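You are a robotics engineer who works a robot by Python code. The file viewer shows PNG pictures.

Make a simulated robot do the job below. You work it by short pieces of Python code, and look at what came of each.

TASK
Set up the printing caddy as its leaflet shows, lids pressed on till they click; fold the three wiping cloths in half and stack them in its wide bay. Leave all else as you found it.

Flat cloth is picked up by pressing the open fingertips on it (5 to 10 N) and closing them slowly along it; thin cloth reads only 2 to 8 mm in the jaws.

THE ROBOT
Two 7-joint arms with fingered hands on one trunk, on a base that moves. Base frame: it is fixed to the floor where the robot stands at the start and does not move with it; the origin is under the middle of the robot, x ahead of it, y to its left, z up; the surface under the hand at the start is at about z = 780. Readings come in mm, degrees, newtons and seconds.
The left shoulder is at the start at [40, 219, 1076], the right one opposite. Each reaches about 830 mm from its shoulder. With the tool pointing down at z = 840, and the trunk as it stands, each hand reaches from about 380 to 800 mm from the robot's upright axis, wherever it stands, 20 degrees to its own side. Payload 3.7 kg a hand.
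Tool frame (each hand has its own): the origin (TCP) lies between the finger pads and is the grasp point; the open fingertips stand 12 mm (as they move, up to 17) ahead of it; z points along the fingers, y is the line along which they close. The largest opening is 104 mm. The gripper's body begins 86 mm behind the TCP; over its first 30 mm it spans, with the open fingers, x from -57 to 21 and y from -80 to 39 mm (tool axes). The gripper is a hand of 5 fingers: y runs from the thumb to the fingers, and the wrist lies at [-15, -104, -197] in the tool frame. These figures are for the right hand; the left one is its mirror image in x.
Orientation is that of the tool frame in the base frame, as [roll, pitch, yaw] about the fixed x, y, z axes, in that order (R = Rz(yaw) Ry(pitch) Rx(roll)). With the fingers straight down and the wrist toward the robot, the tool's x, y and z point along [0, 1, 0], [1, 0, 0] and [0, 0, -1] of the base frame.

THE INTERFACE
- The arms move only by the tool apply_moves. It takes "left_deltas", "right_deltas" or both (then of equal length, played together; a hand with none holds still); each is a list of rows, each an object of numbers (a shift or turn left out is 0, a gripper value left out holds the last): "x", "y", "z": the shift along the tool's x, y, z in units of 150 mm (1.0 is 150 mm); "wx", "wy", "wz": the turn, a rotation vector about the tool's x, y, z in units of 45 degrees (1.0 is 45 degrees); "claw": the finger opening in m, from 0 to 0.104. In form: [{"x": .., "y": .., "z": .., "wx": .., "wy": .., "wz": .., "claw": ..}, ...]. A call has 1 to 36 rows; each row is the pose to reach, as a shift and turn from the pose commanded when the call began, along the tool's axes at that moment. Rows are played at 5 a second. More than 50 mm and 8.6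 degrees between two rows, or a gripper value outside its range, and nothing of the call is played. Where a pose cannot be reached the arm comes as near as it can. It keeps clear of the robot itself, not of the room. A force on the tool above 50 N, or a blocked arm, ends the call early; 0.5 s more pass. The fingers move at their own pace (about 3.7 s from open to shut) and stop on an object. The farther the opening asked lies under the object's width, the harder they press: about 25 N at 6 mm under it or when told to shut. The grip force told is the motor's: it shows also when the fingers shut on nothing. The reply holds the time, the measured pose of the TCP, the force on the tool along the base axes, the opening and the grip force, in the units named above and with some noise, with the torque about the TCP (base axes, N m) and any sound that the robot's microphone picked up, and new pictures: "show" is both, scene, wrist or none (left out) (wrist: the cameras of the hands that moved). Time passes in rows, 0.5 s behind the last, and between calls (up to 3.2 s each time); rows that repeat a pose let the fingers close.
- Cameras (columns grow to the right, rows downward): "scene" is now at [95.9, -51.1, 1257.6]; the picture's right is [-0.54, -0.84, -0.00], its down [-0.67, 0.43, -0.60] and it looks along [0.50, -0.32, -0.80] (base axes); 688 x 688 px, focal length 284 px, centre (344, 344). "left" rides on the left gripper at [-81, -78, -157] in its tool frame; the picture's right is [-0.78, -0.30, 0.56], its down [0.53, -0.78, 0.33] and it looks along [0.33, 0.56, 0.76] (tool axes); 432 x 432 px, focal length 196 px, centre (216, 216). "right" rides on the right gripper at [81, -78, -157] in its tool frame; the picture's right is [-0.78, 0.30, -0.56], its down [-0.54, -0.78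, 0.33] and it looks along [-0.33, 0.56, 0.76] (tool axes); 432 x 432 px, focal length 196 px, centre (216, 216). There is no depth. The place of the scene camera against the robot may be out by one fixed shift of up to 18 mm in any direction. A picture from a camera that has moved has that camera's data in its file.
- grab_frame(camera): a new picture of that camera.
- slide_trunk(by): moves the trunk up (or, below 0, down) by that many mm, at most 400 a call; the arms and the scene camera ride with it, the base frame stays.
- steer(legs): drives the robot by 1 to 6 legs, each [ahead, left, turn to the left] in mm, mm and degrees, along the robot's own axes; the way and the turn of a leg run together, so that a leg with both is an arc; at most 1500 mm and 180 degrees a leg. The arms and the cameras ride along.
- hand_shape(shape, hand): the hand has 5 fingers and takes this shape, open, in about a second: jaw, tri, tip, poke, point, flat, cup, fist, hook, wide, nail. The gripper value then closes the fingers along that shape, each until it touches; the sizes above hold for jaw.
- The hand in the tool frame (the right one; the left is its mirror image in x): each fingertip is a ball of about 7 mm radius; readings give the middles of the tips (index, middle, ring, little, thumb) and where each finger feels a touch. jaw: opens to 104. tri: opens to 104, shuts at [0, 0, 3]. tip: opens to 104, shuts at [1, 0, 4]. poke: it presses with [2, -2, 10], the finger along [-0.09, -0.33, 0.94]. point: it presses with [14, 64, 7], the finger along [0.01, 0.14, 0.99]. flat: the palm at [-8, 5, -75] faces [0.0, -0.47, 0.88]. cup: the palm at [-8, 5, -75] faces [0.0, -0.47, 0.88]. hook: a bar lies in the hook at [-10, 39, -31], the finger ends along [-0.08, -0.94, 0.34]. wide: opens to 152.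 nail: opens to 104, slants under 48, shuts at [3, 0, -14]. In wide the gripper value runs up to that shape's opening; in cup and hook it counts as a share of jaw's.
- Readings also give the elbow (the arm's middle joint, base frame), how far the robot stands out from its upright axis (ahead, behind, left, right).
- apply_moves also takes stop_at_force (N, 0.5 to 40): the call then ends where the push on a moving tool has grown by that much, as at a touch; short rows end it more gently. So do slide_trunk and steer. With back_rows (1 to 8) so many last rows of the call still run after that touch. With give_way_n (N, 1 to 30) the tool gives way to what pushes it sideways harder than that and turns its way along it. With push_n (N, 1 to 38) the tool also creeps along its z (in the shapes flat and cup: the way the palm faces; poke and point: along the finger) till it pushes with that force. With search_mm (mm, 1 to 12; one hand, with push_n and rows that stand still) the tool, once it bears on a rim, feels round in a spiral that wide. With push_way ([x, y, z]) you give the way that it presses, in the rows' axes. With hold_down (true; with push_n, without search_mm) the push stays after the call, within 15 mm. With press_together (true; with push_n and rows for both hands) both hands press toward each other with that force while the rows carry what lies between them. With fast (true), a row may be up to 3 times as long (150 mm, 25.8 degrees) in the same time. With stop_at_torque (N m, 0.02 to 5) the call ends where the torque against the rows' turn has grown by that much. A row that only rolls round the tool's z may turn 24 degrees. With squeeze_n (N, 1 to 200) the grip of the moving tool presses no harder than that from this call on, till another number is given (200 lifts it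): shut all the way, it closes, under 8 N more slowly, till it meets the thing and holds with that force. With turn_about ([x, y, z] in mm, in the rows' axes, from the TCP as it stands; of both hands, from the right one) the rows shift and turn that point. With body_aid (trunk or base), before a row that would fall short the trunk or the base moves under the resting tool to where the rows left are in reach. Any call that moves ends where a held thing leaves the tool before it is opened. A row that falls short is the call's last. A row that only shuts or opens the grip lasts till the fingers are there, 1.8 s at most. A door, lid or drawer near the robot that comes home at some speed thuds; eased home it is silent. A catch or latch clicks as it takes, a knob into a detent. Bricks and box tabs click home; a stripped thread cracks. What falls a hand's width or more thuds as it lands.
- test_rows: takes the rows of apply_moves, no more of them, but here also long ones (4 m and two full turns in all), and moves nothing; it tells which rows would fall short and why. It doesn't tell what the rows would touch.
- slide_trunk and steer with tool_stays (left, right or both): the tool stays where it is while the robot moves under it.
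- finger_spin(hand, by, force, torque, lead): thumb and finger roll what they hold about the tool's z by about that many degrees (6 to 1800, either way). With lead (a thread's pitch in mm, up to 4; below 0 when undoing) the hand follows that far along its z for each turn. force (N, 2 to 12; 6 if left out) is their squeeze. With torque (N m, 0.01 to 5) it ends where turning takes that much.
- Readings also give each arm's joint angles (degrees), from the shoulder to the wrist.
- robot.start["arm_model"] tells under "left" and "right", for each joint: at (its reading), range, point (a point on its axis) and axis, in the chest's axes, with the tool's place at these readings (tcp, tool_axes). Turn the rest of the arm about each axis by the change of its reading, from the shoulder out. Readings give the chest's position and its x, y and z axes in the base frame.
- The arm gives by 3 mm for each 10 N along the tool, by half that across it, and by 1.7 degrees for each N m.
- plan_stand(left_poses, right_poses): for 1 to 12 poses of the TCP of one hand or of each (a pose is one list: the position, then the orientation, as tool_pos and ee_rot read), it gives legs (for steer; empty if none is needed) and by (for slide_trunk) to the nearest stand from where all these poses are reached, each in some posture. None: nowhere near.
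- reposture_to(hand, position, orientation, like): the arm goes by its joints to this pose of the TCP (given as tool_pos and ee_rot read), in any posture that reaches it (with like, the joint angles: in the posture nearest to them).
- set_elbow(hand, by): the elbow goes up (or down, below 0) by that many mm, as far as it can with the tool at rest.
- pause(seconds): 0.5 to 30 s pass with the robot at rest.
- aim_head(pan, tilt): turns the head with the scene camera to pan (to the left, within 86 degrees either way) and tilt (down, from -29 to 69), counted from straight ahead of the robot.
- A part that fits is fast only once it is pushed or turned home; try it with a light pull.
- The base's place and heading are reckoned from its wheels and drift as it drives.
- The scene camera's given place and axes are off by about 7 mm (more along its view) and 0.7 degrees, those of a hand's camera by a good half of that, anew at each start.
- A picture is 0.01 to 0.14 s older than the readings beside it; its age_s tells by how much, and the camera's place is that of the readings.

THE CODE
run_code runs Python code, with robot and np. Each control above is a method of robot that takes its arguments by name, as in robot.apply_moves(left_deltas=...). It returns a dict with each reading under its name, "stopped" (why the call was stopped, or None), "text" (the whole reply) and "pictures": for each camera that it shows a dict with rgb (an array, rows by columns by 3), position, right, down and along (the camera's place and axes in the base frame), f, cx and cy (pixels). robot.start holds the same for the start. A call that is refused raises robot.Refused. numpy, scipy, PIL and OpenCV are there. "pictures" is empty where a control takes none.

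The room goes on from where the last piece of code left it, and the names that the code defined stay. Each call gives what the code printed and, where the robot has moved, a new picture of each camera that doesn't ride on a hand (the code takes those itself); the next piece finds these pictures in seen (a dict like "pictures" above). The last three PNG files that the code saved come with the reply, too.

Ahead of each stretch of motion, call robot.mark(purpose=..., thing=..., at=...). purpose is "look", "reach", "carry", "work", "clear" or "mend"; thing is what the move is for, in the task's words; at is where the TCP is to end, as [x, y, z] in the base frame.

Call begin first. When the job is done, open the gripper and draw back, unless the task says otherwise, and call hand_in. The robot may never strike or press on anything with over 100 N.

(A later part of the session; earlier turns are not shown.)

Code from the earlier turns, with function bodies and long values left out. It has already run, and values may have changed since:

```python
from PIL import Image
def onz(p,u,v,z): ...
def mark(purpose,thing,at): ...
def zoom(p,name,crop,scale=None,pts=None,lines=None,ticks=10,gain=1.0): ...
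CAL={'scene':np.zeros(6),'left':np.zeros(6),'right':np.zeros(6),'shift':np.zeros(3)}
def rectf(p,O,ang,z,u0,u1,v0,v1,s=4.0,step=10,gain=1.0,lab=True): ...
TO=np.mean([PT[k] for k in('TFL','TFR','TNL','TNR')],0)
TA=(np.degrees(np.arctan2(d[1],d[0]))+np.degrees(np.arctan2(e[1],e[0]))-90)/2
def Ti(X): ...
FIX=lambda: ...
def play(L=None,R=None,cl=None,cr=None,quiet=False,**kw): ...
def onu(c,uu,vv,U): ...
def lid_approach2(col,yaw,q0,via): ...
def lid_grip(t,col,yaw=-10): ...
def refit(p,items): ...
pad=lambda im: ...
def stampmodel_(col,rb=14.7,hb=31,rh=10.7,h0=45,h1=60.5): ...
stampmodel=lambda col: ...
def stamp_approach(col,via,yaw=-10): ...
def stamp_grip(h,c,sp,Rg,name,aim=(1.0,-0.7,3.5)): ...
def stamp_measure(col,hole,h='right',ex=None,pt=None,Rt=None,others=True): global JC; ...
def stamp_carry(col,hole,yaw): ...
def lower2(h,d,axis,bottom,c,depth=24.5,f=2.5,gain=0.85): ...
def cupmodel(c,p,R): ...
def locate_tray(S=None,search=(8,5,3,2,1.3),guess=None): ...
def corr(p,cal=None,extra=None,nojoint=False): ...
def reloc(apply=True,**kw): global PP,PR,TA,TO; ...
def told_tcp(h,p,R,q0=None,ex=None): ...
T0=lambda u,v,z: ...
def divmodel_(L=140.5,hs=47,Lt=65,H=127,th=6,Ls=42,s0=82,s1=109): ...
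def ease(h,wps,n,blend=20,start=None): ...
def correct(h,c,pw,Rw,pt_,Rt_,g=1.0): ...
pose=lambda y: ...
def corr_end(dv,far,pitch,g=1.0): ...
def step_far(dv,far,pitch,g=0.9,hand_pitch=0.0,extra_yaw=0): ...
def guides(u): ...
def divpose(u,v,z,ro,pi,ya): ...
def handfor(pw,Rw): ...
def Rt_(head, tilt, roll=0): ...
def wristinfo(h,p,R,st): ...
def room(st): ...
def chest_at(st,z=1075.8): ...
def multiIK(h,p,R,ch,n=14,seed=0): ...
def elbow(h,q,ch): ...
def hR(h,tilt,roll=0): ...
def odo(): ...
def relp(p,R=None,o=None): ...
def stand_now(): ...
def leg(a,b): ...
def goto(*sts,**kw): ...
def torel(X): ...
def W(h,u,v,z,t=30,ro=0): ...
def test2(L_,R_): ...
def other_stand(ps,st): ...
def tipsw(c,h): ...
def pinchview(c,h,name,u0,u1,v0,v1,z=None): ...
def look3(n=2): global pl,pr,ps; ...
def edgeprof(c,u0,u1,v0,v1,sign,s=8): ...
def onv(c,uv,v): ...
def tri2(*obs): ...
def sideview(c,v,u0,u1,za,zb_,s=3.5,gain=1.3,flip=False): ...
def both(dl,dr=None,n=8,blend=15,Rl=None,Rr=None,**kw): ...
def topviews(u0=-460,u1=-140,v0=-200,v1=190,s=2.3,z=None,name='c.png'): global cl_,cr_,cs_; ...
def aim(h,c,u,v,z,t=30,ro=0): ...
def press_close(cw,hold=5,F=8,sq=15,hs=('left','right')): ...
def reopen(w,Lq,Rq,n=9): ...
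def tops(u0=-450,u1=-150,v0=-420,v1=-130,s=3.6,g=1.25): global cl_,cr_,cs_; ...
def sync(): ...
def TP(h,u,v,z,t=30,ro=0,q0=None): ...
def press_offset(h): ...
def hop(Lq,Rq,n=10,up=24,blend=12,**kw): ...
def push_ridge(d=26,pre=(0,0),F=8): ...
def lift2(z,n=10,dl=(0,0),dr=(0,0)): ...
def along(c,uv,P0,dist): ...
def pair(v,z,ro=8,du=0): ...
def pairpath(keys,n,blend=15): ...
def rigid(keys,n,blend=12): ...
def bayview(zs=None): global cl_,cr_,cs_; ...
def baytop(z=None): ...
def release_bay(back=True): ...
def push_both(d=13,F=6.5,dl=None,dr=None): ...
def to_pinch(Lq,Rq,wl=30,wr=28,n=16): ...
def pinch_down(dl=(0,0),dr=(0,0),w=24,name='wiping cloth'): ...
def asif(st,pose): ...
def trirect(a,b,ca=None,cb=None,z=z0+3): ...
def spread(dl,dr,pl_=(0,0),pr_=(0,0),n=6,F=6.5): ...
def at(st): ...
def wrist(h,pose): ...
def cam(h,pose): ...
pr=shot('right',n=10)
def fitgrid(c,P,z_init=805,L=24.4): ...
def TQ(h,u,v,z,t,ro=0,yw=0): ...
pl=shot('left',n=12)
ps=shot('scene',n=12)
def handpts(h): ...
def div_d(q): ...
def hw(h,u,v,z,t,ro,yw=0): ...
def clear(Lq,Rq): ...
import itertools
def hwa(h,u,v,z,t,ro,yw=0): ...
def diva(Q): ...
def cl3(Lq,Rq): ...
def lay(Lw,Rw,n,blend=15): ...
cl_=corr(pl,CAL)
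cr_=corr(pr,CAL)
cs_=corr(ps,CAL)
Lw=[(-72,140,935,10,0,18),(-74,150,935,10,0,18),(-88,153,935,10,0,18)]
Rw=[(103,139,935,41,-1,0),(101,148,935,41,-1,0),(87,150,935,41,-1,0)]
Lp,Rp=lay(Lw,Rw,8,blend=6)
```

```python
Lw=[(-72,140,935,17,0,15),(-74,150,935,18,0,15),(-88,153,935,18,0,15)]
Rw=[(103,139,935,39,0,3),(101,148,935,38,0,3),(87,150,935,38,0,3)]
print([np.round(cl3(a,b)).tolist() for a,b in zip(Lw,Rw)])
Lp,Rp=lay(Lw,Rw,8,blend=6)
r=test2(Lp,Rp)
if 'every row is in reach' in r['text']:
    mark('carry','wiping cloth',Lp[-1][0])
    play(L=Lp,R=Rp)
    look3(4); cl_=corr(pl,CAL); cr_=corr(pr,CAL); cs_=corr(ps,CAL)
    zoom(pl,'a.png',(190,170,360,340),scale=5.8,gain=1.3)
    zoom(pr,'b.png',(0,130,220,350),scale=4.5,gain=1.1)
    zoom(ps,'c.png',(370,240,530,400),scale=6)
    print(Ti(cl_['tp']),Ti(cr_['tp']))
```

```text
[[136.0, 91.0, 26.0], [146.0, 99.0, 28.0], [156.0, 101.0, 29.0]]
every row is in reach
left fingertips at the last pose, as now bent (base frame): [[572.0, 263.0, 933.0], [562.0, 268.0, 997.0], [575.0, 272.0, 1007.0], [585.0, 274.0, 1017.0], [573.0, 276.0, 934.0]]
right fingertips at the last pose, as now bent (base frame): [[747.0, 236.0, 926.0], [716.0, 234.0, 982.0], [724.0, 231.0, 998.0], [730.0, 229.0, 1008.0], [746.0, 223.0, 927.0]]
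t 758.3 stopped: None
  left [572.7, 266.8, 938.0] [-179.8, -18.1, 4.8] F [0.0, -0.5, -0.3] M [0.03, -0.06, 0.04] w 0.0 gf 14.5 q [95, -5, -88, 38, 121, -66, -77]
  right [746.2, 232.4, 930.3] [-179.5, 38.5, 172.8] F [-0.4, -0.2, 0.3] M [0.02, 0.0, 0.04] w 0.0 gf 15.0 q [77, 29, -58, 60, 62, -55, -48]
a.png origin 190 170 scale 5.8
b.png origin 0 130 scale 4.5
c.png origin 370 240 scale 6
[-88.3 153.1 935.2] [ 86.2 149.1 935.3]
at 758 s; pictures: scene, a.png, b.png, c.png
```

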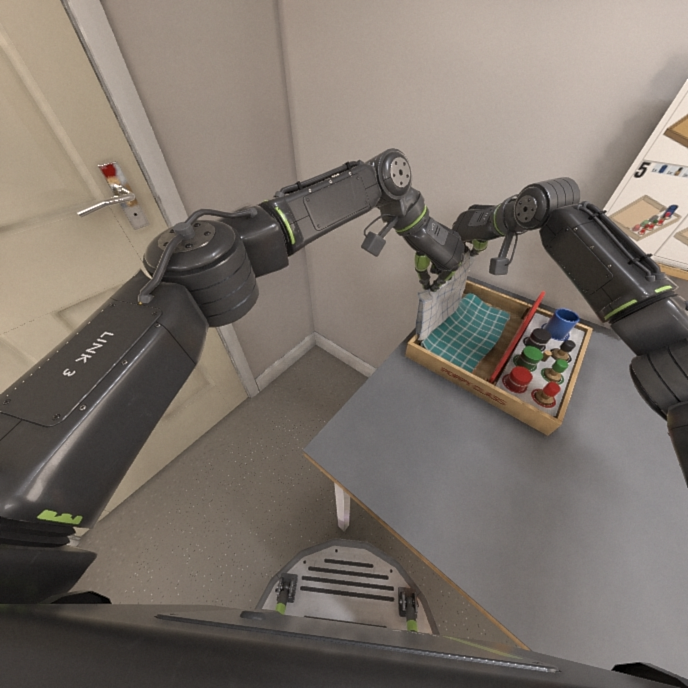

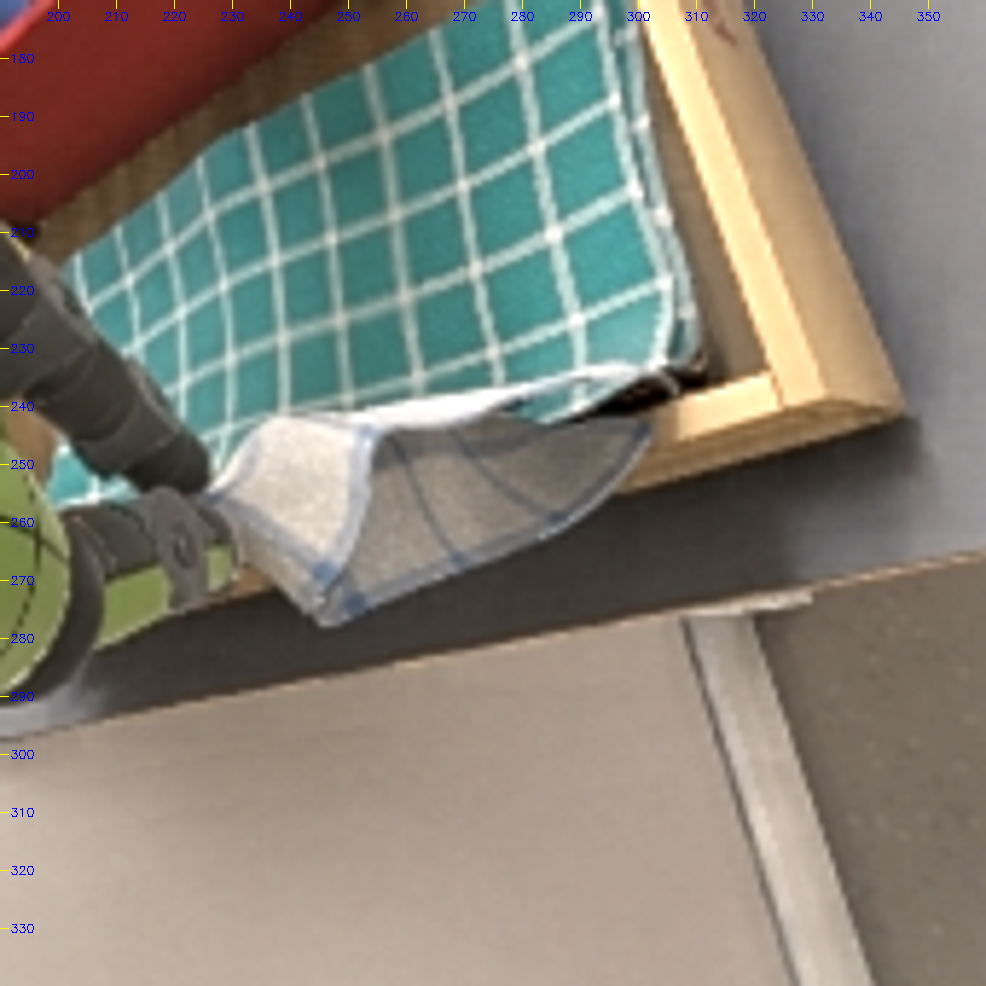

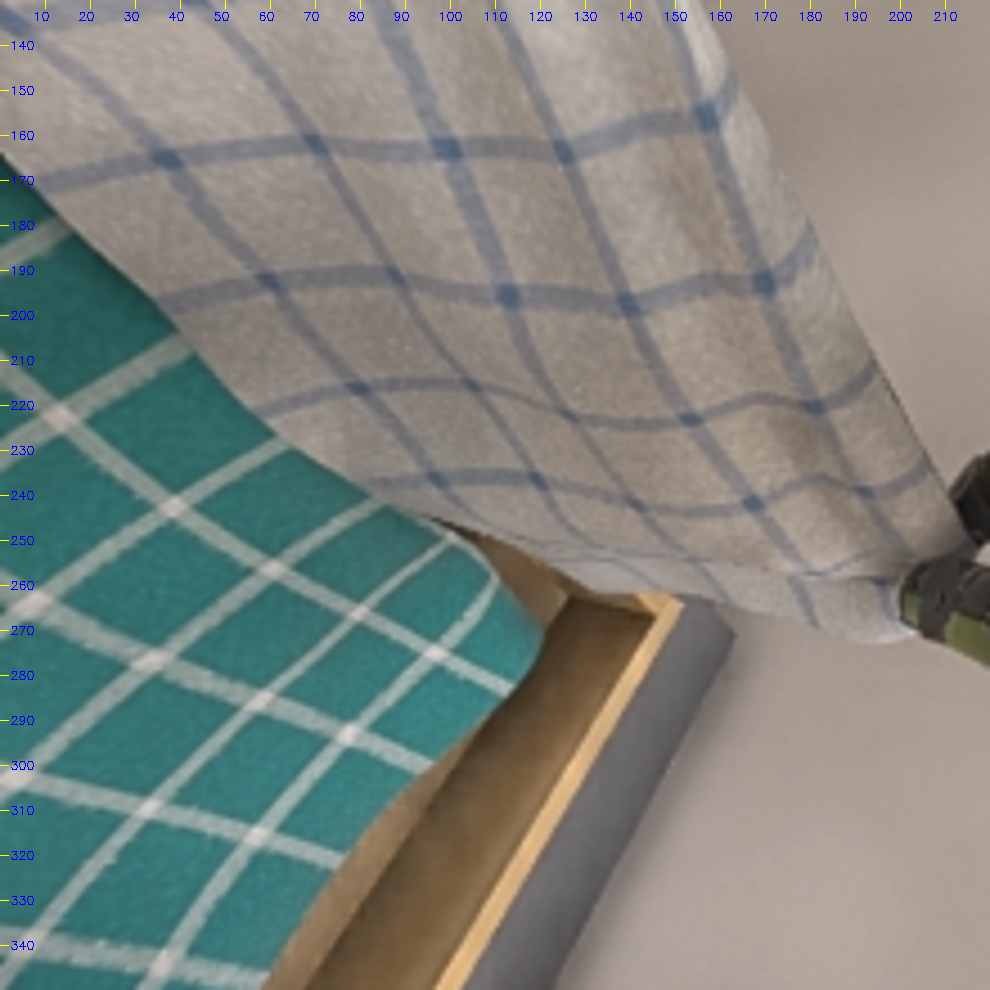

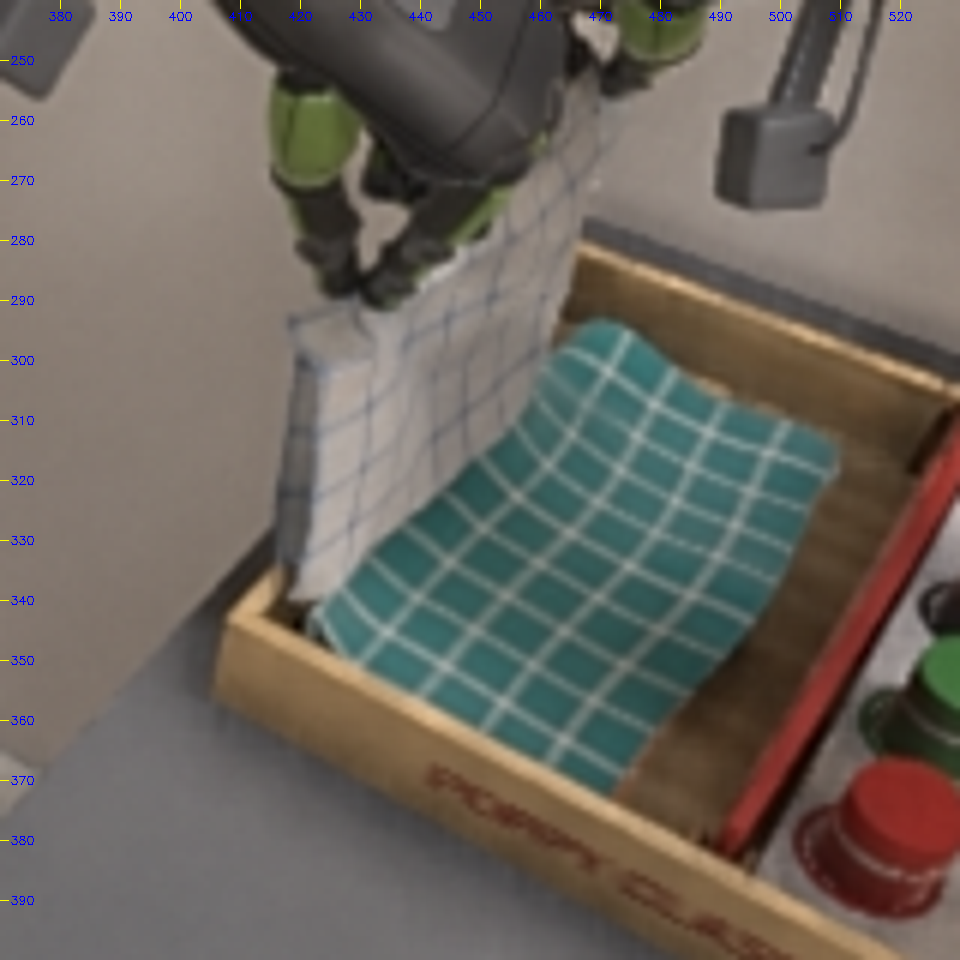

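```python
for z in (808,814): print(z,[np.round(Ti(onz(cs_,*uv,z))).tolist() for uv in ((419,340),(432,331),(446,318),(457,308),(463,296))],[np.round(Ti(onz(cr_,*uv,z))).tolist() for uv in ((10,175),(58,223),(95,245),(127,261))])
Lw=[(-89,139,922,18,0,14),(-90,116,912,19,3,12),(-90,85,893,20,8,10)]
Rw=[(86,138,922,37,1,3),(85,115,912,34,5,3),(85,84,893,30,11,4)]
print([np.round(cl3(a,b)).tolist() for a,b in zip(Lw,Rw)])
Lp,Rp=lay(Lw,Rw,10,blend=10)
r=test2(Lp,Rp)
if 'every row is in reach' in r['text']:
    mark('carry','wiping cloth',Lp[-1][0])
    play(L=Lp,R=Rp)
    look3(4); cl_=corr(pl,CAL); cr_=corr(pr,CAL); cs_=corr(ps,CAL)
    zoom(pl,'a.png',(170,190,370,390),scale=4.9,gain=1.3)
    zoom(pr,'b.png',(0,130,220,350),scale=4.5,gain=1.1)
    zoom(ps,'c.png',(390,240,550,400),scale=6)
    print(Ti(cl_['tp']),Ti(cr_['tp']))
```

```text
808 [[-112.0, 139.0, 808.0], [-68.0, 129.0, 808.0], [-7.0, 123.0, 808.0], [45.0, 118.0, 808.0], [100.0, 126.0, 808.0]] [[-26.0, 122.0, 808.0], [24.0, 117.0, 808.0], [68.0, 123.0, 808.0], [120.0, 133.0, 808.0]]
814 [[-118.0, 137.0, 814.0], [-74.0, 127.0, 814.0], [-14.0, 122.0, 814.0], [37.0, 117.0, 814.0], [91.0, 125.0, 814.0]] [[-27.0, 120.0, 814.0], [21.0, 115.0, 814.0], [64.0, 121.0, 814.0], [114.0, 131.0, 814.0]]
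[[138.0, 87.0, 27.0], [116.0, 80.0, 26.0], [84.0, 69.0, 27.0]]
every row is in reach
left fingertips at the last pose, as now bent (base frame): [[558.0, 196.0, 892.0], [548.0, 210.0, 954.0], [561.0, 215.0, 964.0], [571.0, 217.0, 973.0], [560.0, 209.0, 891.0]]
right fingertips at the last pose, as now bent (base frame): [[732.0, 170.0, 884.0], [712.0, 178.0, 944.0], [722.0, 178.0, 958.0], [731.0, 177.0, 967.0], [733.0, 157.0, 887.0]]
t 760.8 stopped: None
  left [558.6, 200.2, 896.4] [171.8, -18.6, 2.4] F [0.2, 0.0, 0.2] M [0.02, -0.01, 0.02] w 0.0 gf 15.0 q [87, -6, -84, 43, 121, -59, -80]
  right [731.8, 167.0, 888.8] [-166.9, 28.8, 179.8] F [-0.5, -0.1, 0.0] M [0.02, -0.04, 0.01] w 0.0 gf 15.5 q [77, 32, -59, 56, 67, -67, -54]
a.png origin 170 190 scale 4.9
b.png origin 0 130 scale 4.5
c.png origin 390 240 scale 6
[-90.4  84.8 892.9] [ 84.   83.1 893.3]
at 761 s; pictures: scene, a.png, b.png, c.png
```

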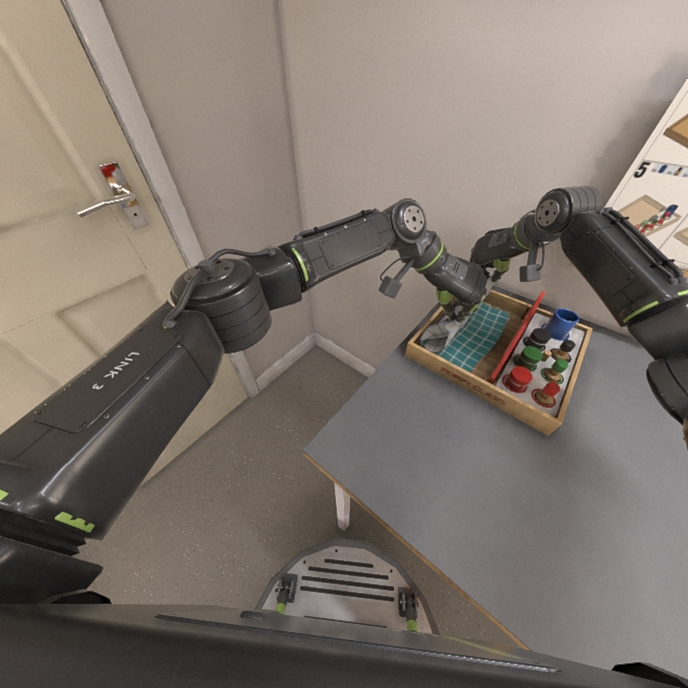

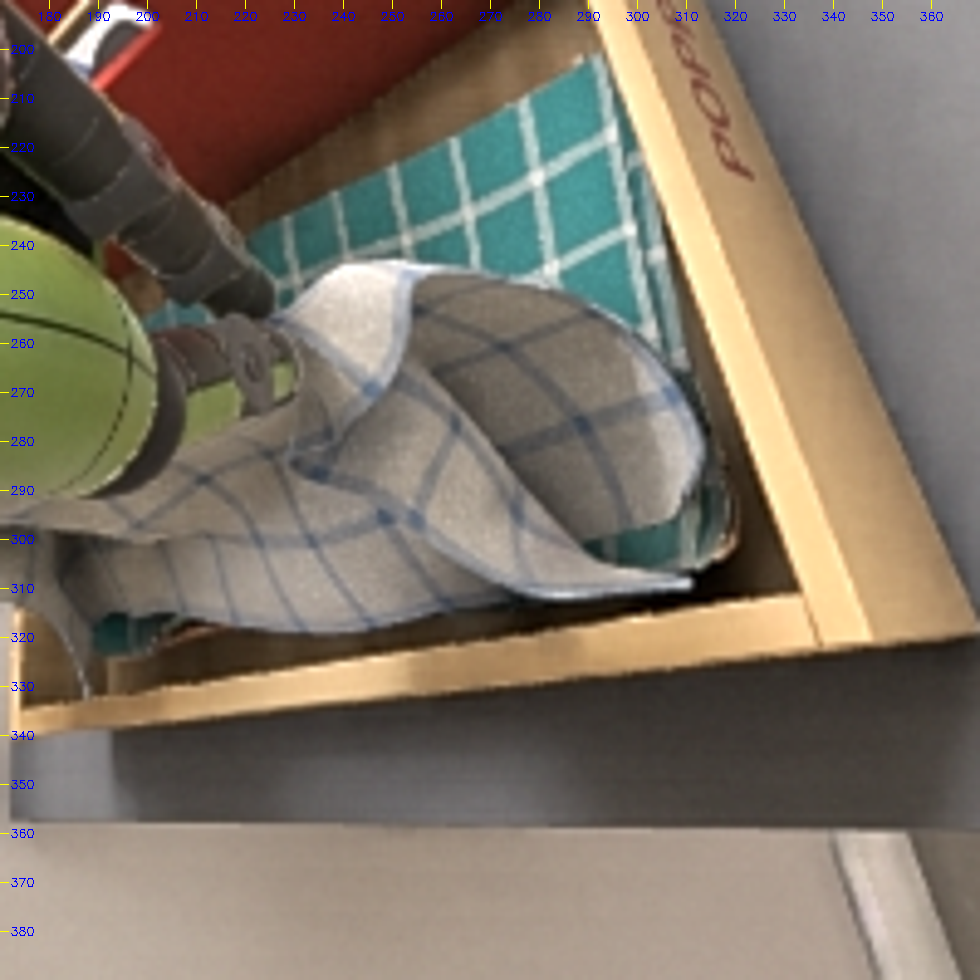

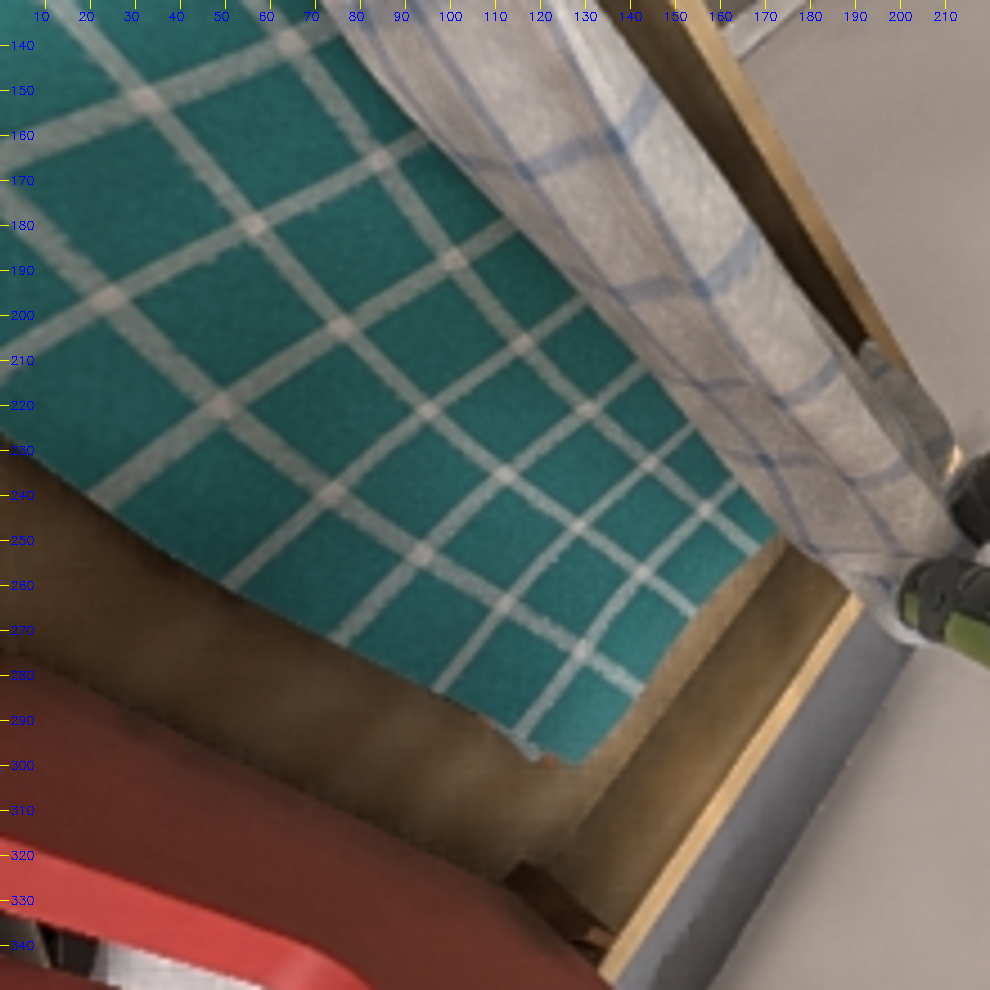

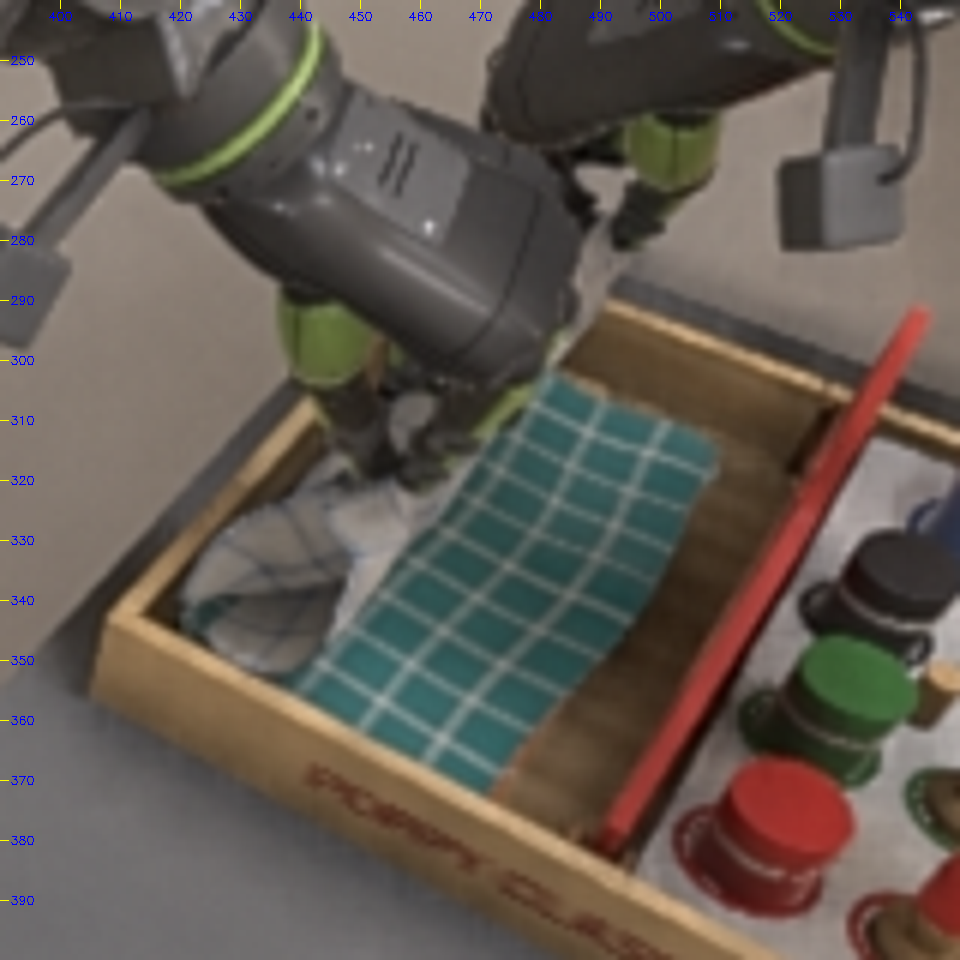

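```python
for z in (802,808): print(z,[np.round(Ti(onz(cl_,*uv,z))).tolist() for uv in ((309,296),(311,309),(270,311),(235,319),(195,315),(187,332))])
Lw=[(-90,52,868,20,16,9),(-90,16,840,20,24,9)]
Rw=[(85,52,868,25,20,5),(85,16,840,21,28,5)]
print([np.round(cl3(a,b)).tolist() for a,b in zip(Lw,Rw)])
Lp,Rp=lay(Lw,Rw,10,blend=10)
r=test2(Lp,Rp)
if 'every row is in reach' in r['text']:
    mark('carry','wiping cloth',Lp[-1][0])
    play(L=Lp,R=Rp,stop_at_force=5)
    look3(4); cl_=corr(pl,CAL); cr_=corr(pr,CAL); cs_=corr(ps,CAL)
    zoom(pl,'a.png',(150,190,390,430),scale=4.1,gain=1.3)
    zoom(pr,'b.png',(0,80,300,380),scale=3.3,gain=1.1)
    zoom(ps,'c.png',(390,240,570,420),scale=5.5)
    print(Ti(cl_['tp']),Ti(cr_['tp']))
```

```text
802 [[-116.0, 125.0, 802.0], [-114.0, 137.0, 802.0], [-64.0, 131.0, 802.0], [-1.0, 133.0, 802.0], [104.0, 114.0, 802.0], [134.0, 138.0, 802.0]]
808 [[-120.0, 126.0, 808.0], [-118.0, 137.0, 808.0], [-69.0, 132.0, 808.0], [-8.0, 133.0, 808.0], [94.0, 116.0, 808.0], [123.0, 139.0, 808.0]]
[[51.0, 45.0, 29.0], [18.0, 17.0, 34.0]]
every row is in reach
left fingertips at the last pose, as now bent (base frame): [[546.0, 127.0, 841.0], [539.0, 159.0, 896.0], [553.0, 165.0, 904.0], [563.0, 170.0, 912.0], [548.0, 140.0, 836.0]]
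right fingertips at the last pose, as now bent (base frame): [[719.0, 101.0, 831.0], [712.0, 127.0, 889.0], [725.0, 129.0, 900.0], [735.0, 130.0, 908.0], [720.0, 90.0, 838.0]]
t 765.8 stopped: None
  left [546.8, 132.4, 843.0] [155.7, -14.9, 6.2] F [0.3, -0.1, 0.2] M [0.03, -0.05, 0.07] w 0.0 gf 15.0 q [75, -11, -78, 38, 127, -55, -89]
  right [720.3, 100.2, 836.3] [-150.4, 16.2, -175.9] F [-0.8, 0.1, 0.0] M [0.01, -0.04, 0.01] w 0.0 gf 14.9 q [79, 28, -64, 41, 66, -78, -61]
a.png origin 150 190 scale 4.1
b.png origin 0 80 scale 3.3
c.png origin 390 240 scale 5.5
[-90.7  15.5 839.8] [ 84.7  15.6 840.1]
at 766 s; pictures: scene, a.png, b.png, c.png
```

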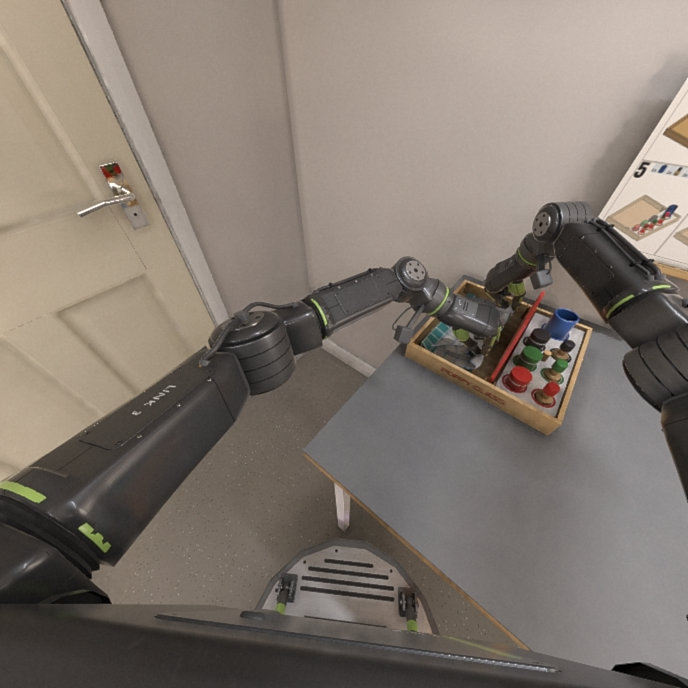

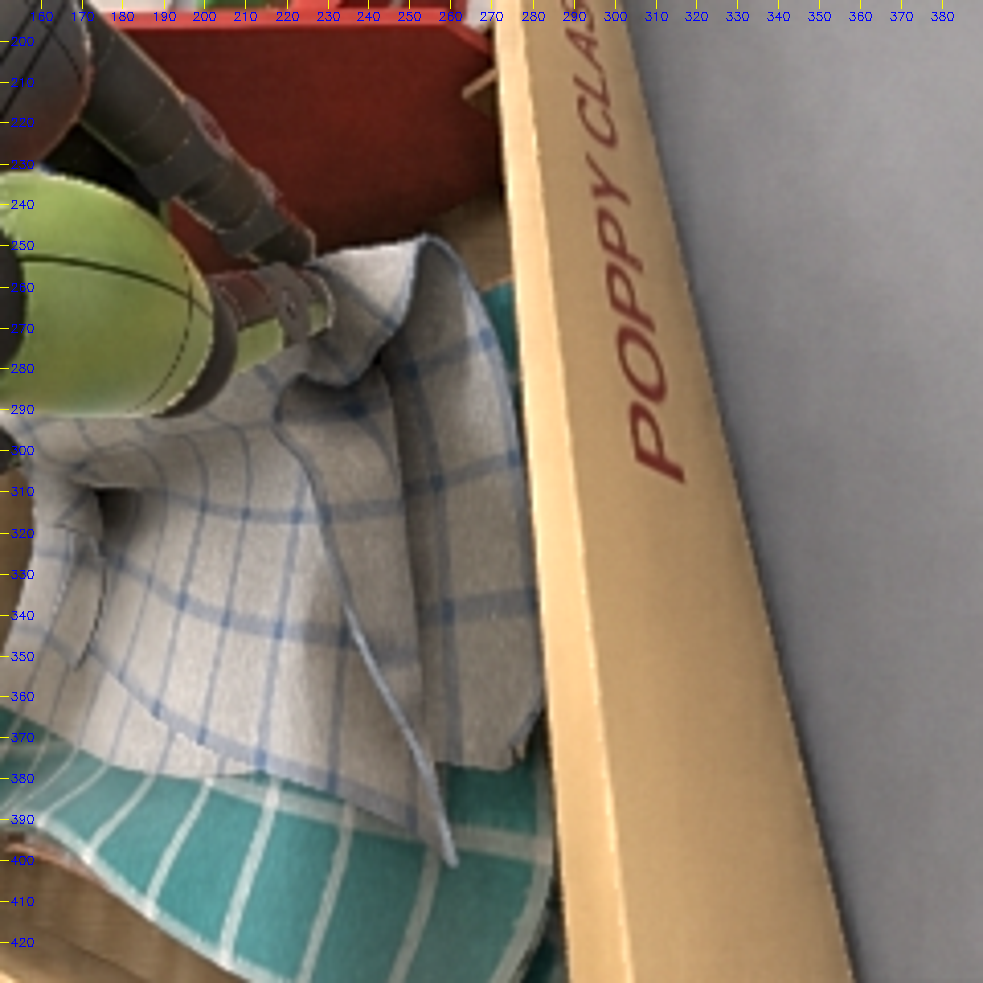

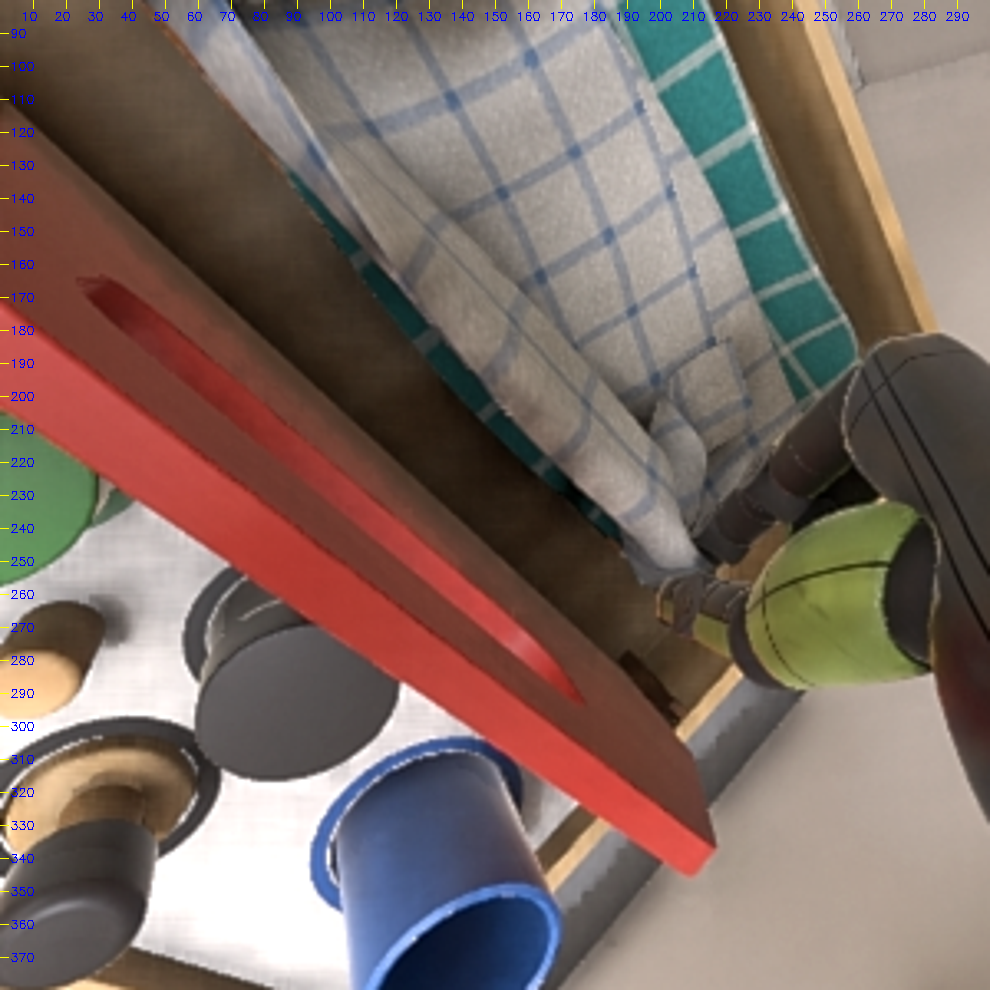

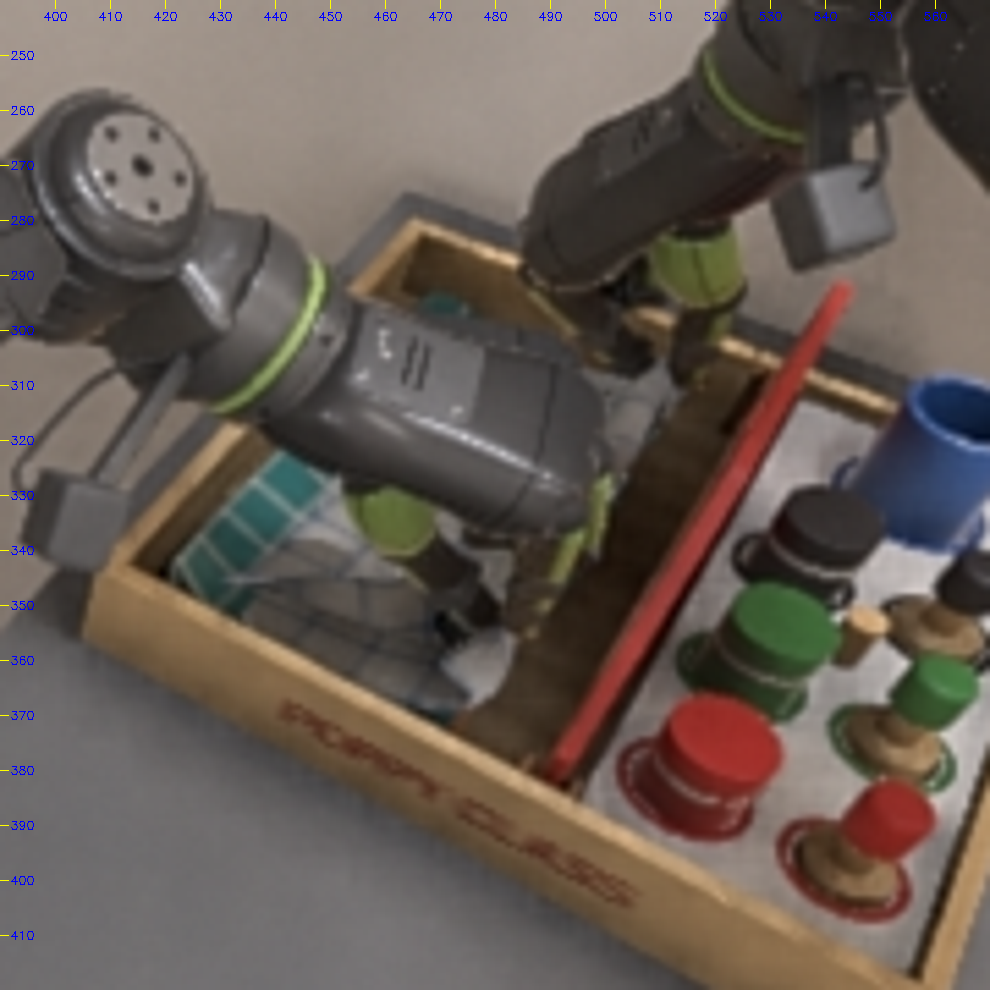

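```python
look3(6); cl_=corr(pl,CAL); cr_=corr(pr,CAL); cs_=corr(ps,CAL)
zoom(pr,'a.png',(150,140,280,270),scale=7.5,gain=1.3)
zoom(pl,'b.png',(130,270,260,400),scale=7.5,gain=1.3)
ims=[rectf(c,TO,TA,803,-160,170,-40,165,s=3,step=20,gain=1.4) for c in (cl_,cr_)]
Image.fromarray(np.hstack(ims)).save('c.png')
print('far tip',tri2((cl_,(168.5,353)),(cr_,(221,183))))
print('near tip',tri2((cl_,(261,401)),(cs_,(432,346))))
```

```text
a.png origin 150 140 scale 7.5
b.png origin 130 270 scale 7.5
far tip (array([ 57.7,  81.6, 798. ]), [np.float64(1.4), np.float64(1.3)])
near tip (array([-87.2, 113. , 782.7]), [np.float64(1.0), np.float64(0.3)])
at 766 s; pictures: a.png, b.png, c.png
```

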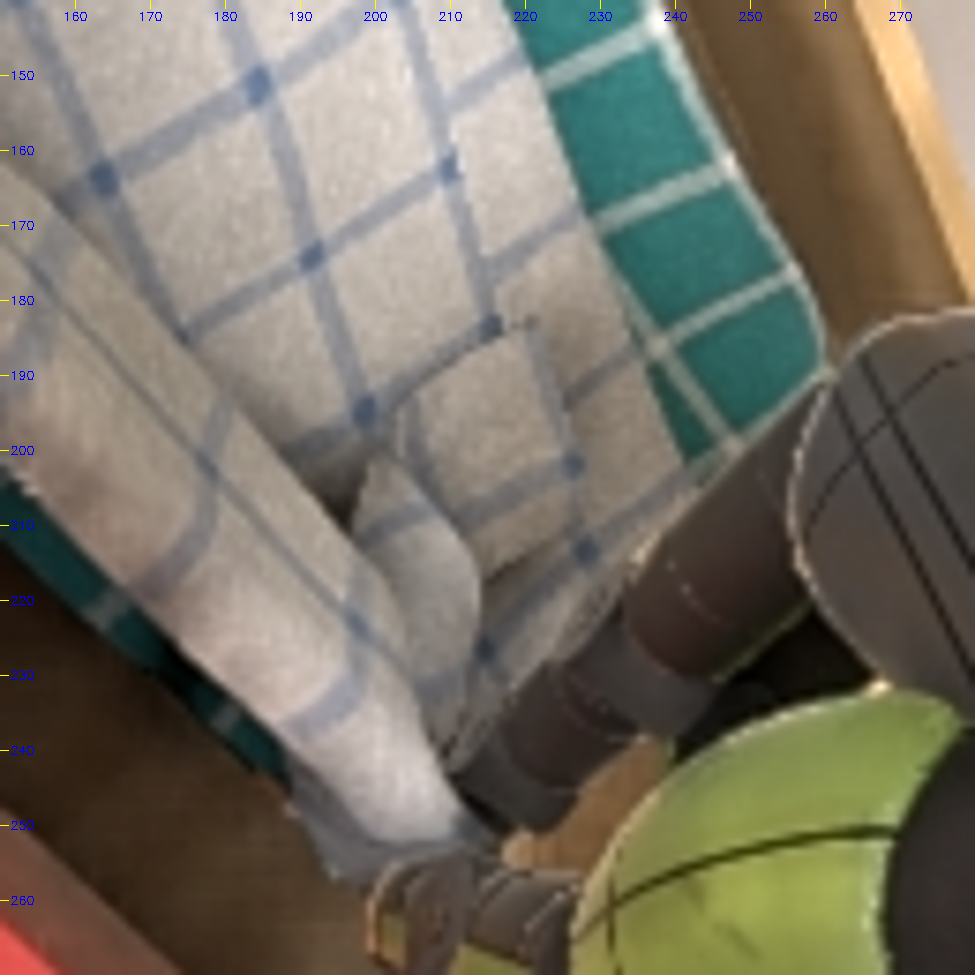

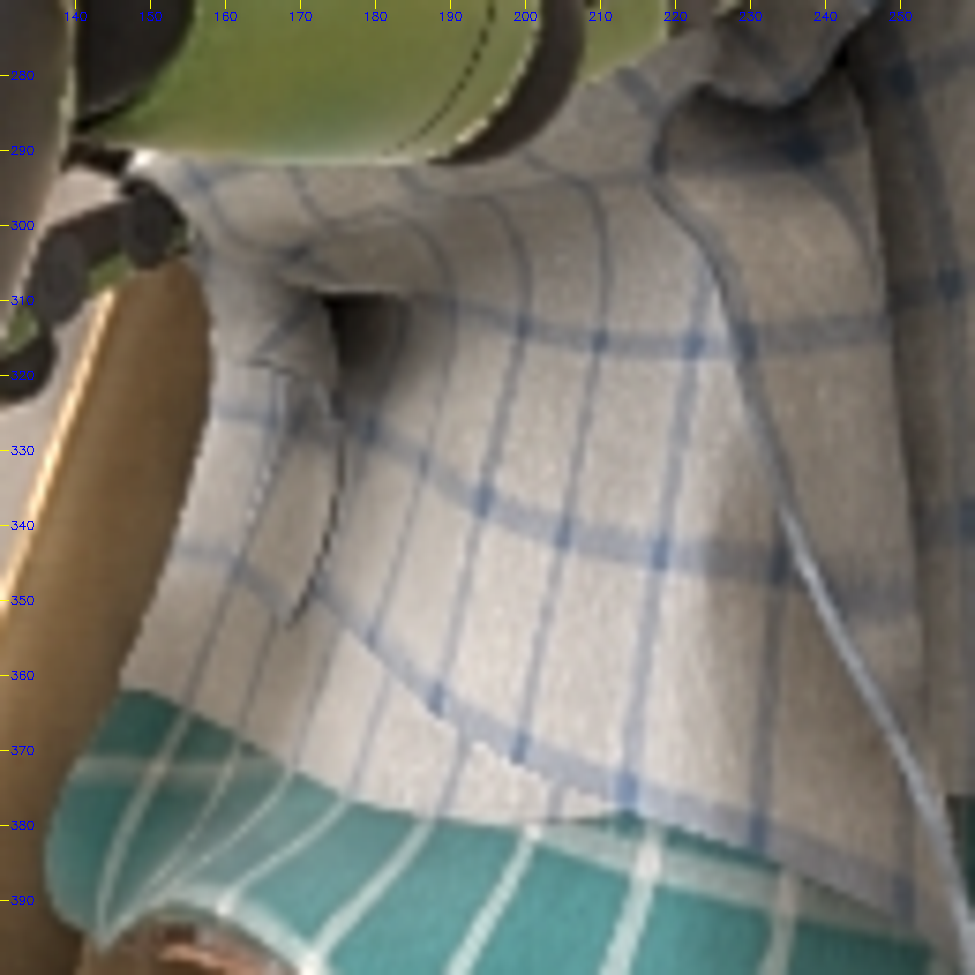

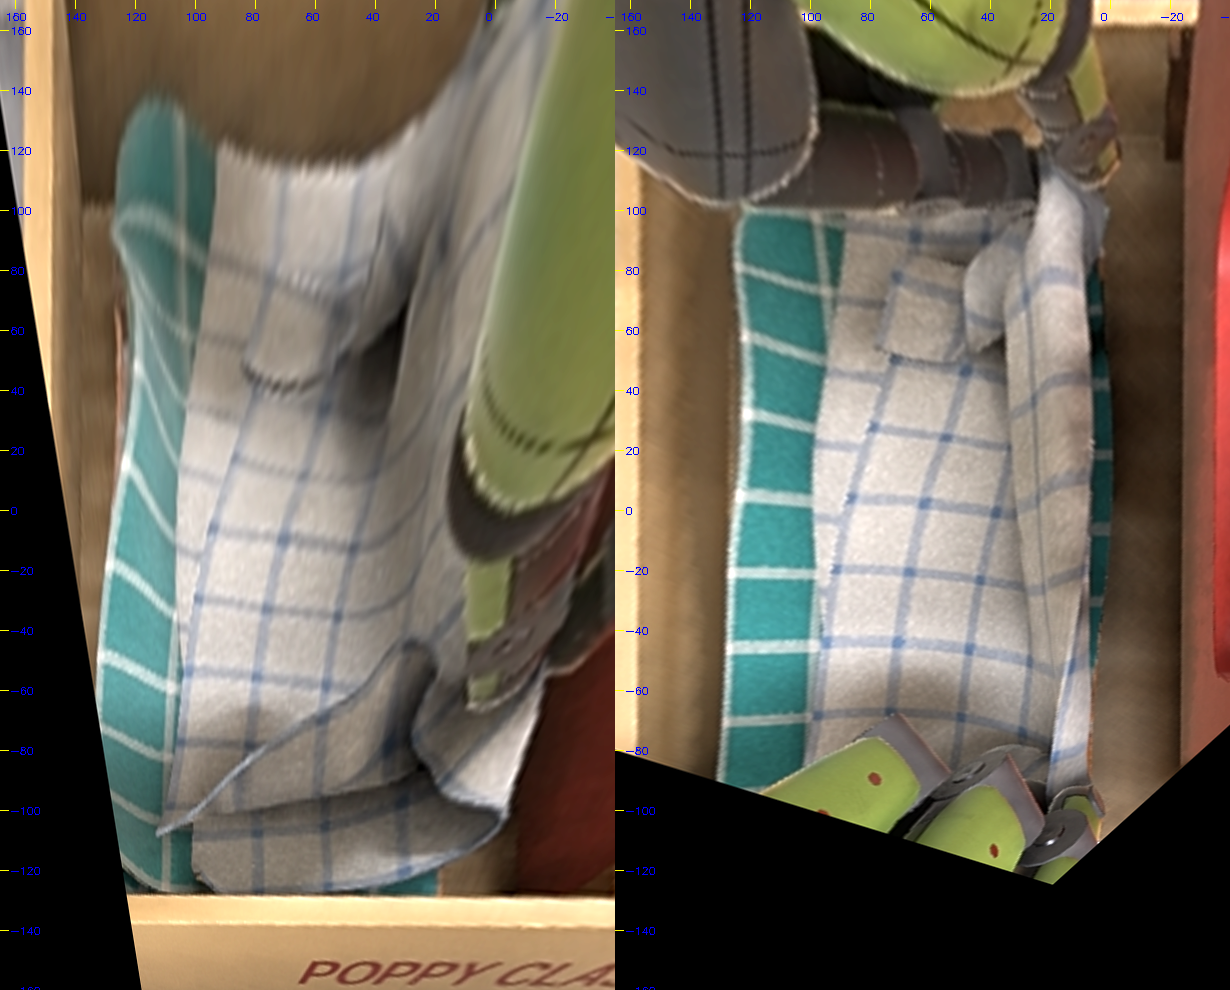

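```python
for v,z in ((45,860),(40,852),(35,848),(30,842),(25,835),(20,825)):
    res=[]
    for tl,rl,yl,tr,rr,yr in itertools.product((15,20,30),(-10,-5,0,5,10,15),(0,9),(10,15,20,25),(-10,-5,0,5,10,15,20),(0,5,10)):
        c=cl3((-90,v,z,tl,rl,yl),(85,v,z,tr,rr,yr))
        if min(c[0],c[1])>13 and c[2]>18: res.append((rl+rr+abs(rl-rr)*0.5-0.1*tr,np.round(c).tolist(),(tl,rl,yl,tr,rr,yr)))
    res.sort(key=lambda x:x[0]); print(v,z,[(x[1],x[2]) for x in res[:3]])
```

```text
45 860 [([15.0, 13.0, 26.0], (15, -10, 0, 15, 0, 0)), ([17.0, 13.0, 26.0], (15, -10, 9, 15, 0, 0)), ([14.0, 13.0, 30.0], (20, -10, 0, 15, 0, 0))]
40 852 [([15.0, 13.0, 39.0], (15, -5, 0, 10, 5, 0)), ([15.0, 14.0, 58.0], (15, -5, 0, 10, 5, 10)), ([16.0, 13.0, 38.0], (15, -5, 9, 10, 5, 0))]
35 848 [([16.0, 14.0, 26.0], (15, 0, 0, 15, 10, 0)), ([15.0, 14.0, 26.0], (15, 0, 9, 15, 10, 0)), ([16.0, 14.0, 30.0], (20, 0, 0, 15, 10, 0))]
30 842 [([17.0, 13.0, 19.0], (30, 5, 0, 25, 15, 0)), ([17.0, 14.0, 30.0], (30, 5, 0, 20, 15, 0)), ([14.0, 14.0, 26.0], (30, 5, 9, 20, 15, 0))]
25 835 [([17.0, 14.0, 19.0], (30, 10, 0, 25, 20, 0)), ([15.0, 14.0, 26.0], (15, 10, 0, 20, 20, 5)), ([16.0, 14.0, 30.0], (20, 10, 0, 20, 20, 5))]
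20 825 []
at 766 s; pictures: none, as the robot has not moved
```

```python
Lw=[(-90,45,878,20,12,9),(-90,72,918,19,3,12),(-90,92,938,18,0,14)]
Rw=[(85,44,878,22,16,5),(85,71,918,24,5,5),(85,91,938,25,0,5)]
print([np.round(cl3(a,b)).tolist() for a,b in zip(Lw,Rw)])
Lp,Rp=lay(Lw,Rw,11,blend=10)
r=test2(Lp,Rp)
if 'every row is in reach' in r['text']:
    mark('mend','wiping cloth',Lp[-1][0])
    play(L=Lp,R=Rp)
    look3(4); cl_=corr(pl,CAL); cr_=corr(pr,CAL); cs_=corr(ps,CAL)
    zoom(pl,'a.png',(150,180,370,400),scale=4.5,gain=1.3)
    zoom(pr,'b.png',(0,80,300,380),scale=3.3,gain=1.1)
    zoom(ps,'c.png',(390,230,570,410),scale=5.5)
    print(Ti(cl_['tp']),Ti(cr_['tp']))
```

```text
[[44.0, 35.0, 34.0], [78.0, 65.0, 34.0], [104.0, 89.0, 37.0]]
every row is in reach
left fingertips at the last pose, as now bent (base frame): [[560.0, 202.0, 937.0], [549.0, 208.0, 1000.0], [563.0, 212.0, 1010.0], [572.0, 214.0, 1020.0], [561.0, 216.0, 937.0]]
right fingertips at the last pose, as now bent (base frame): [[733.0, 178.0, 929.0], [716.0, 174.0, 990.0], [727.0, 172.0, 1003.0], [736.0, 169.0, 1012.0], [734.0, 165.0, 930.0]]
t 768.4 stopped: None
  left [559.8, 206.3, 940.9] [180.0, -18.0, 3.7] F [0.3, -0.3, 0.2] M [0.03, -0.01, 0.03] w 0.0 gf 14.9 q [96, -8, -88, 43, 118, -62, -70]
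  right [732.7, 174.3, 933.3] [-179.5, 25.1, 174.6] F [-0.4, -0.6, 0.1] M [0.06, -0.01, 0.04] w 0.0 gf 14.9 q [79, 33, -53, 54, 76, -67, -57]
a.png origin 150 180 scale 4.5
b.png origin 0 80 scale 3.3
c.png origin 390 230 scale 5.5
[-90.1  91.  937.9] [ 83.4  89.7 938.4]
at 770 s; pictures: scene, a.png, b.png, c.png
```

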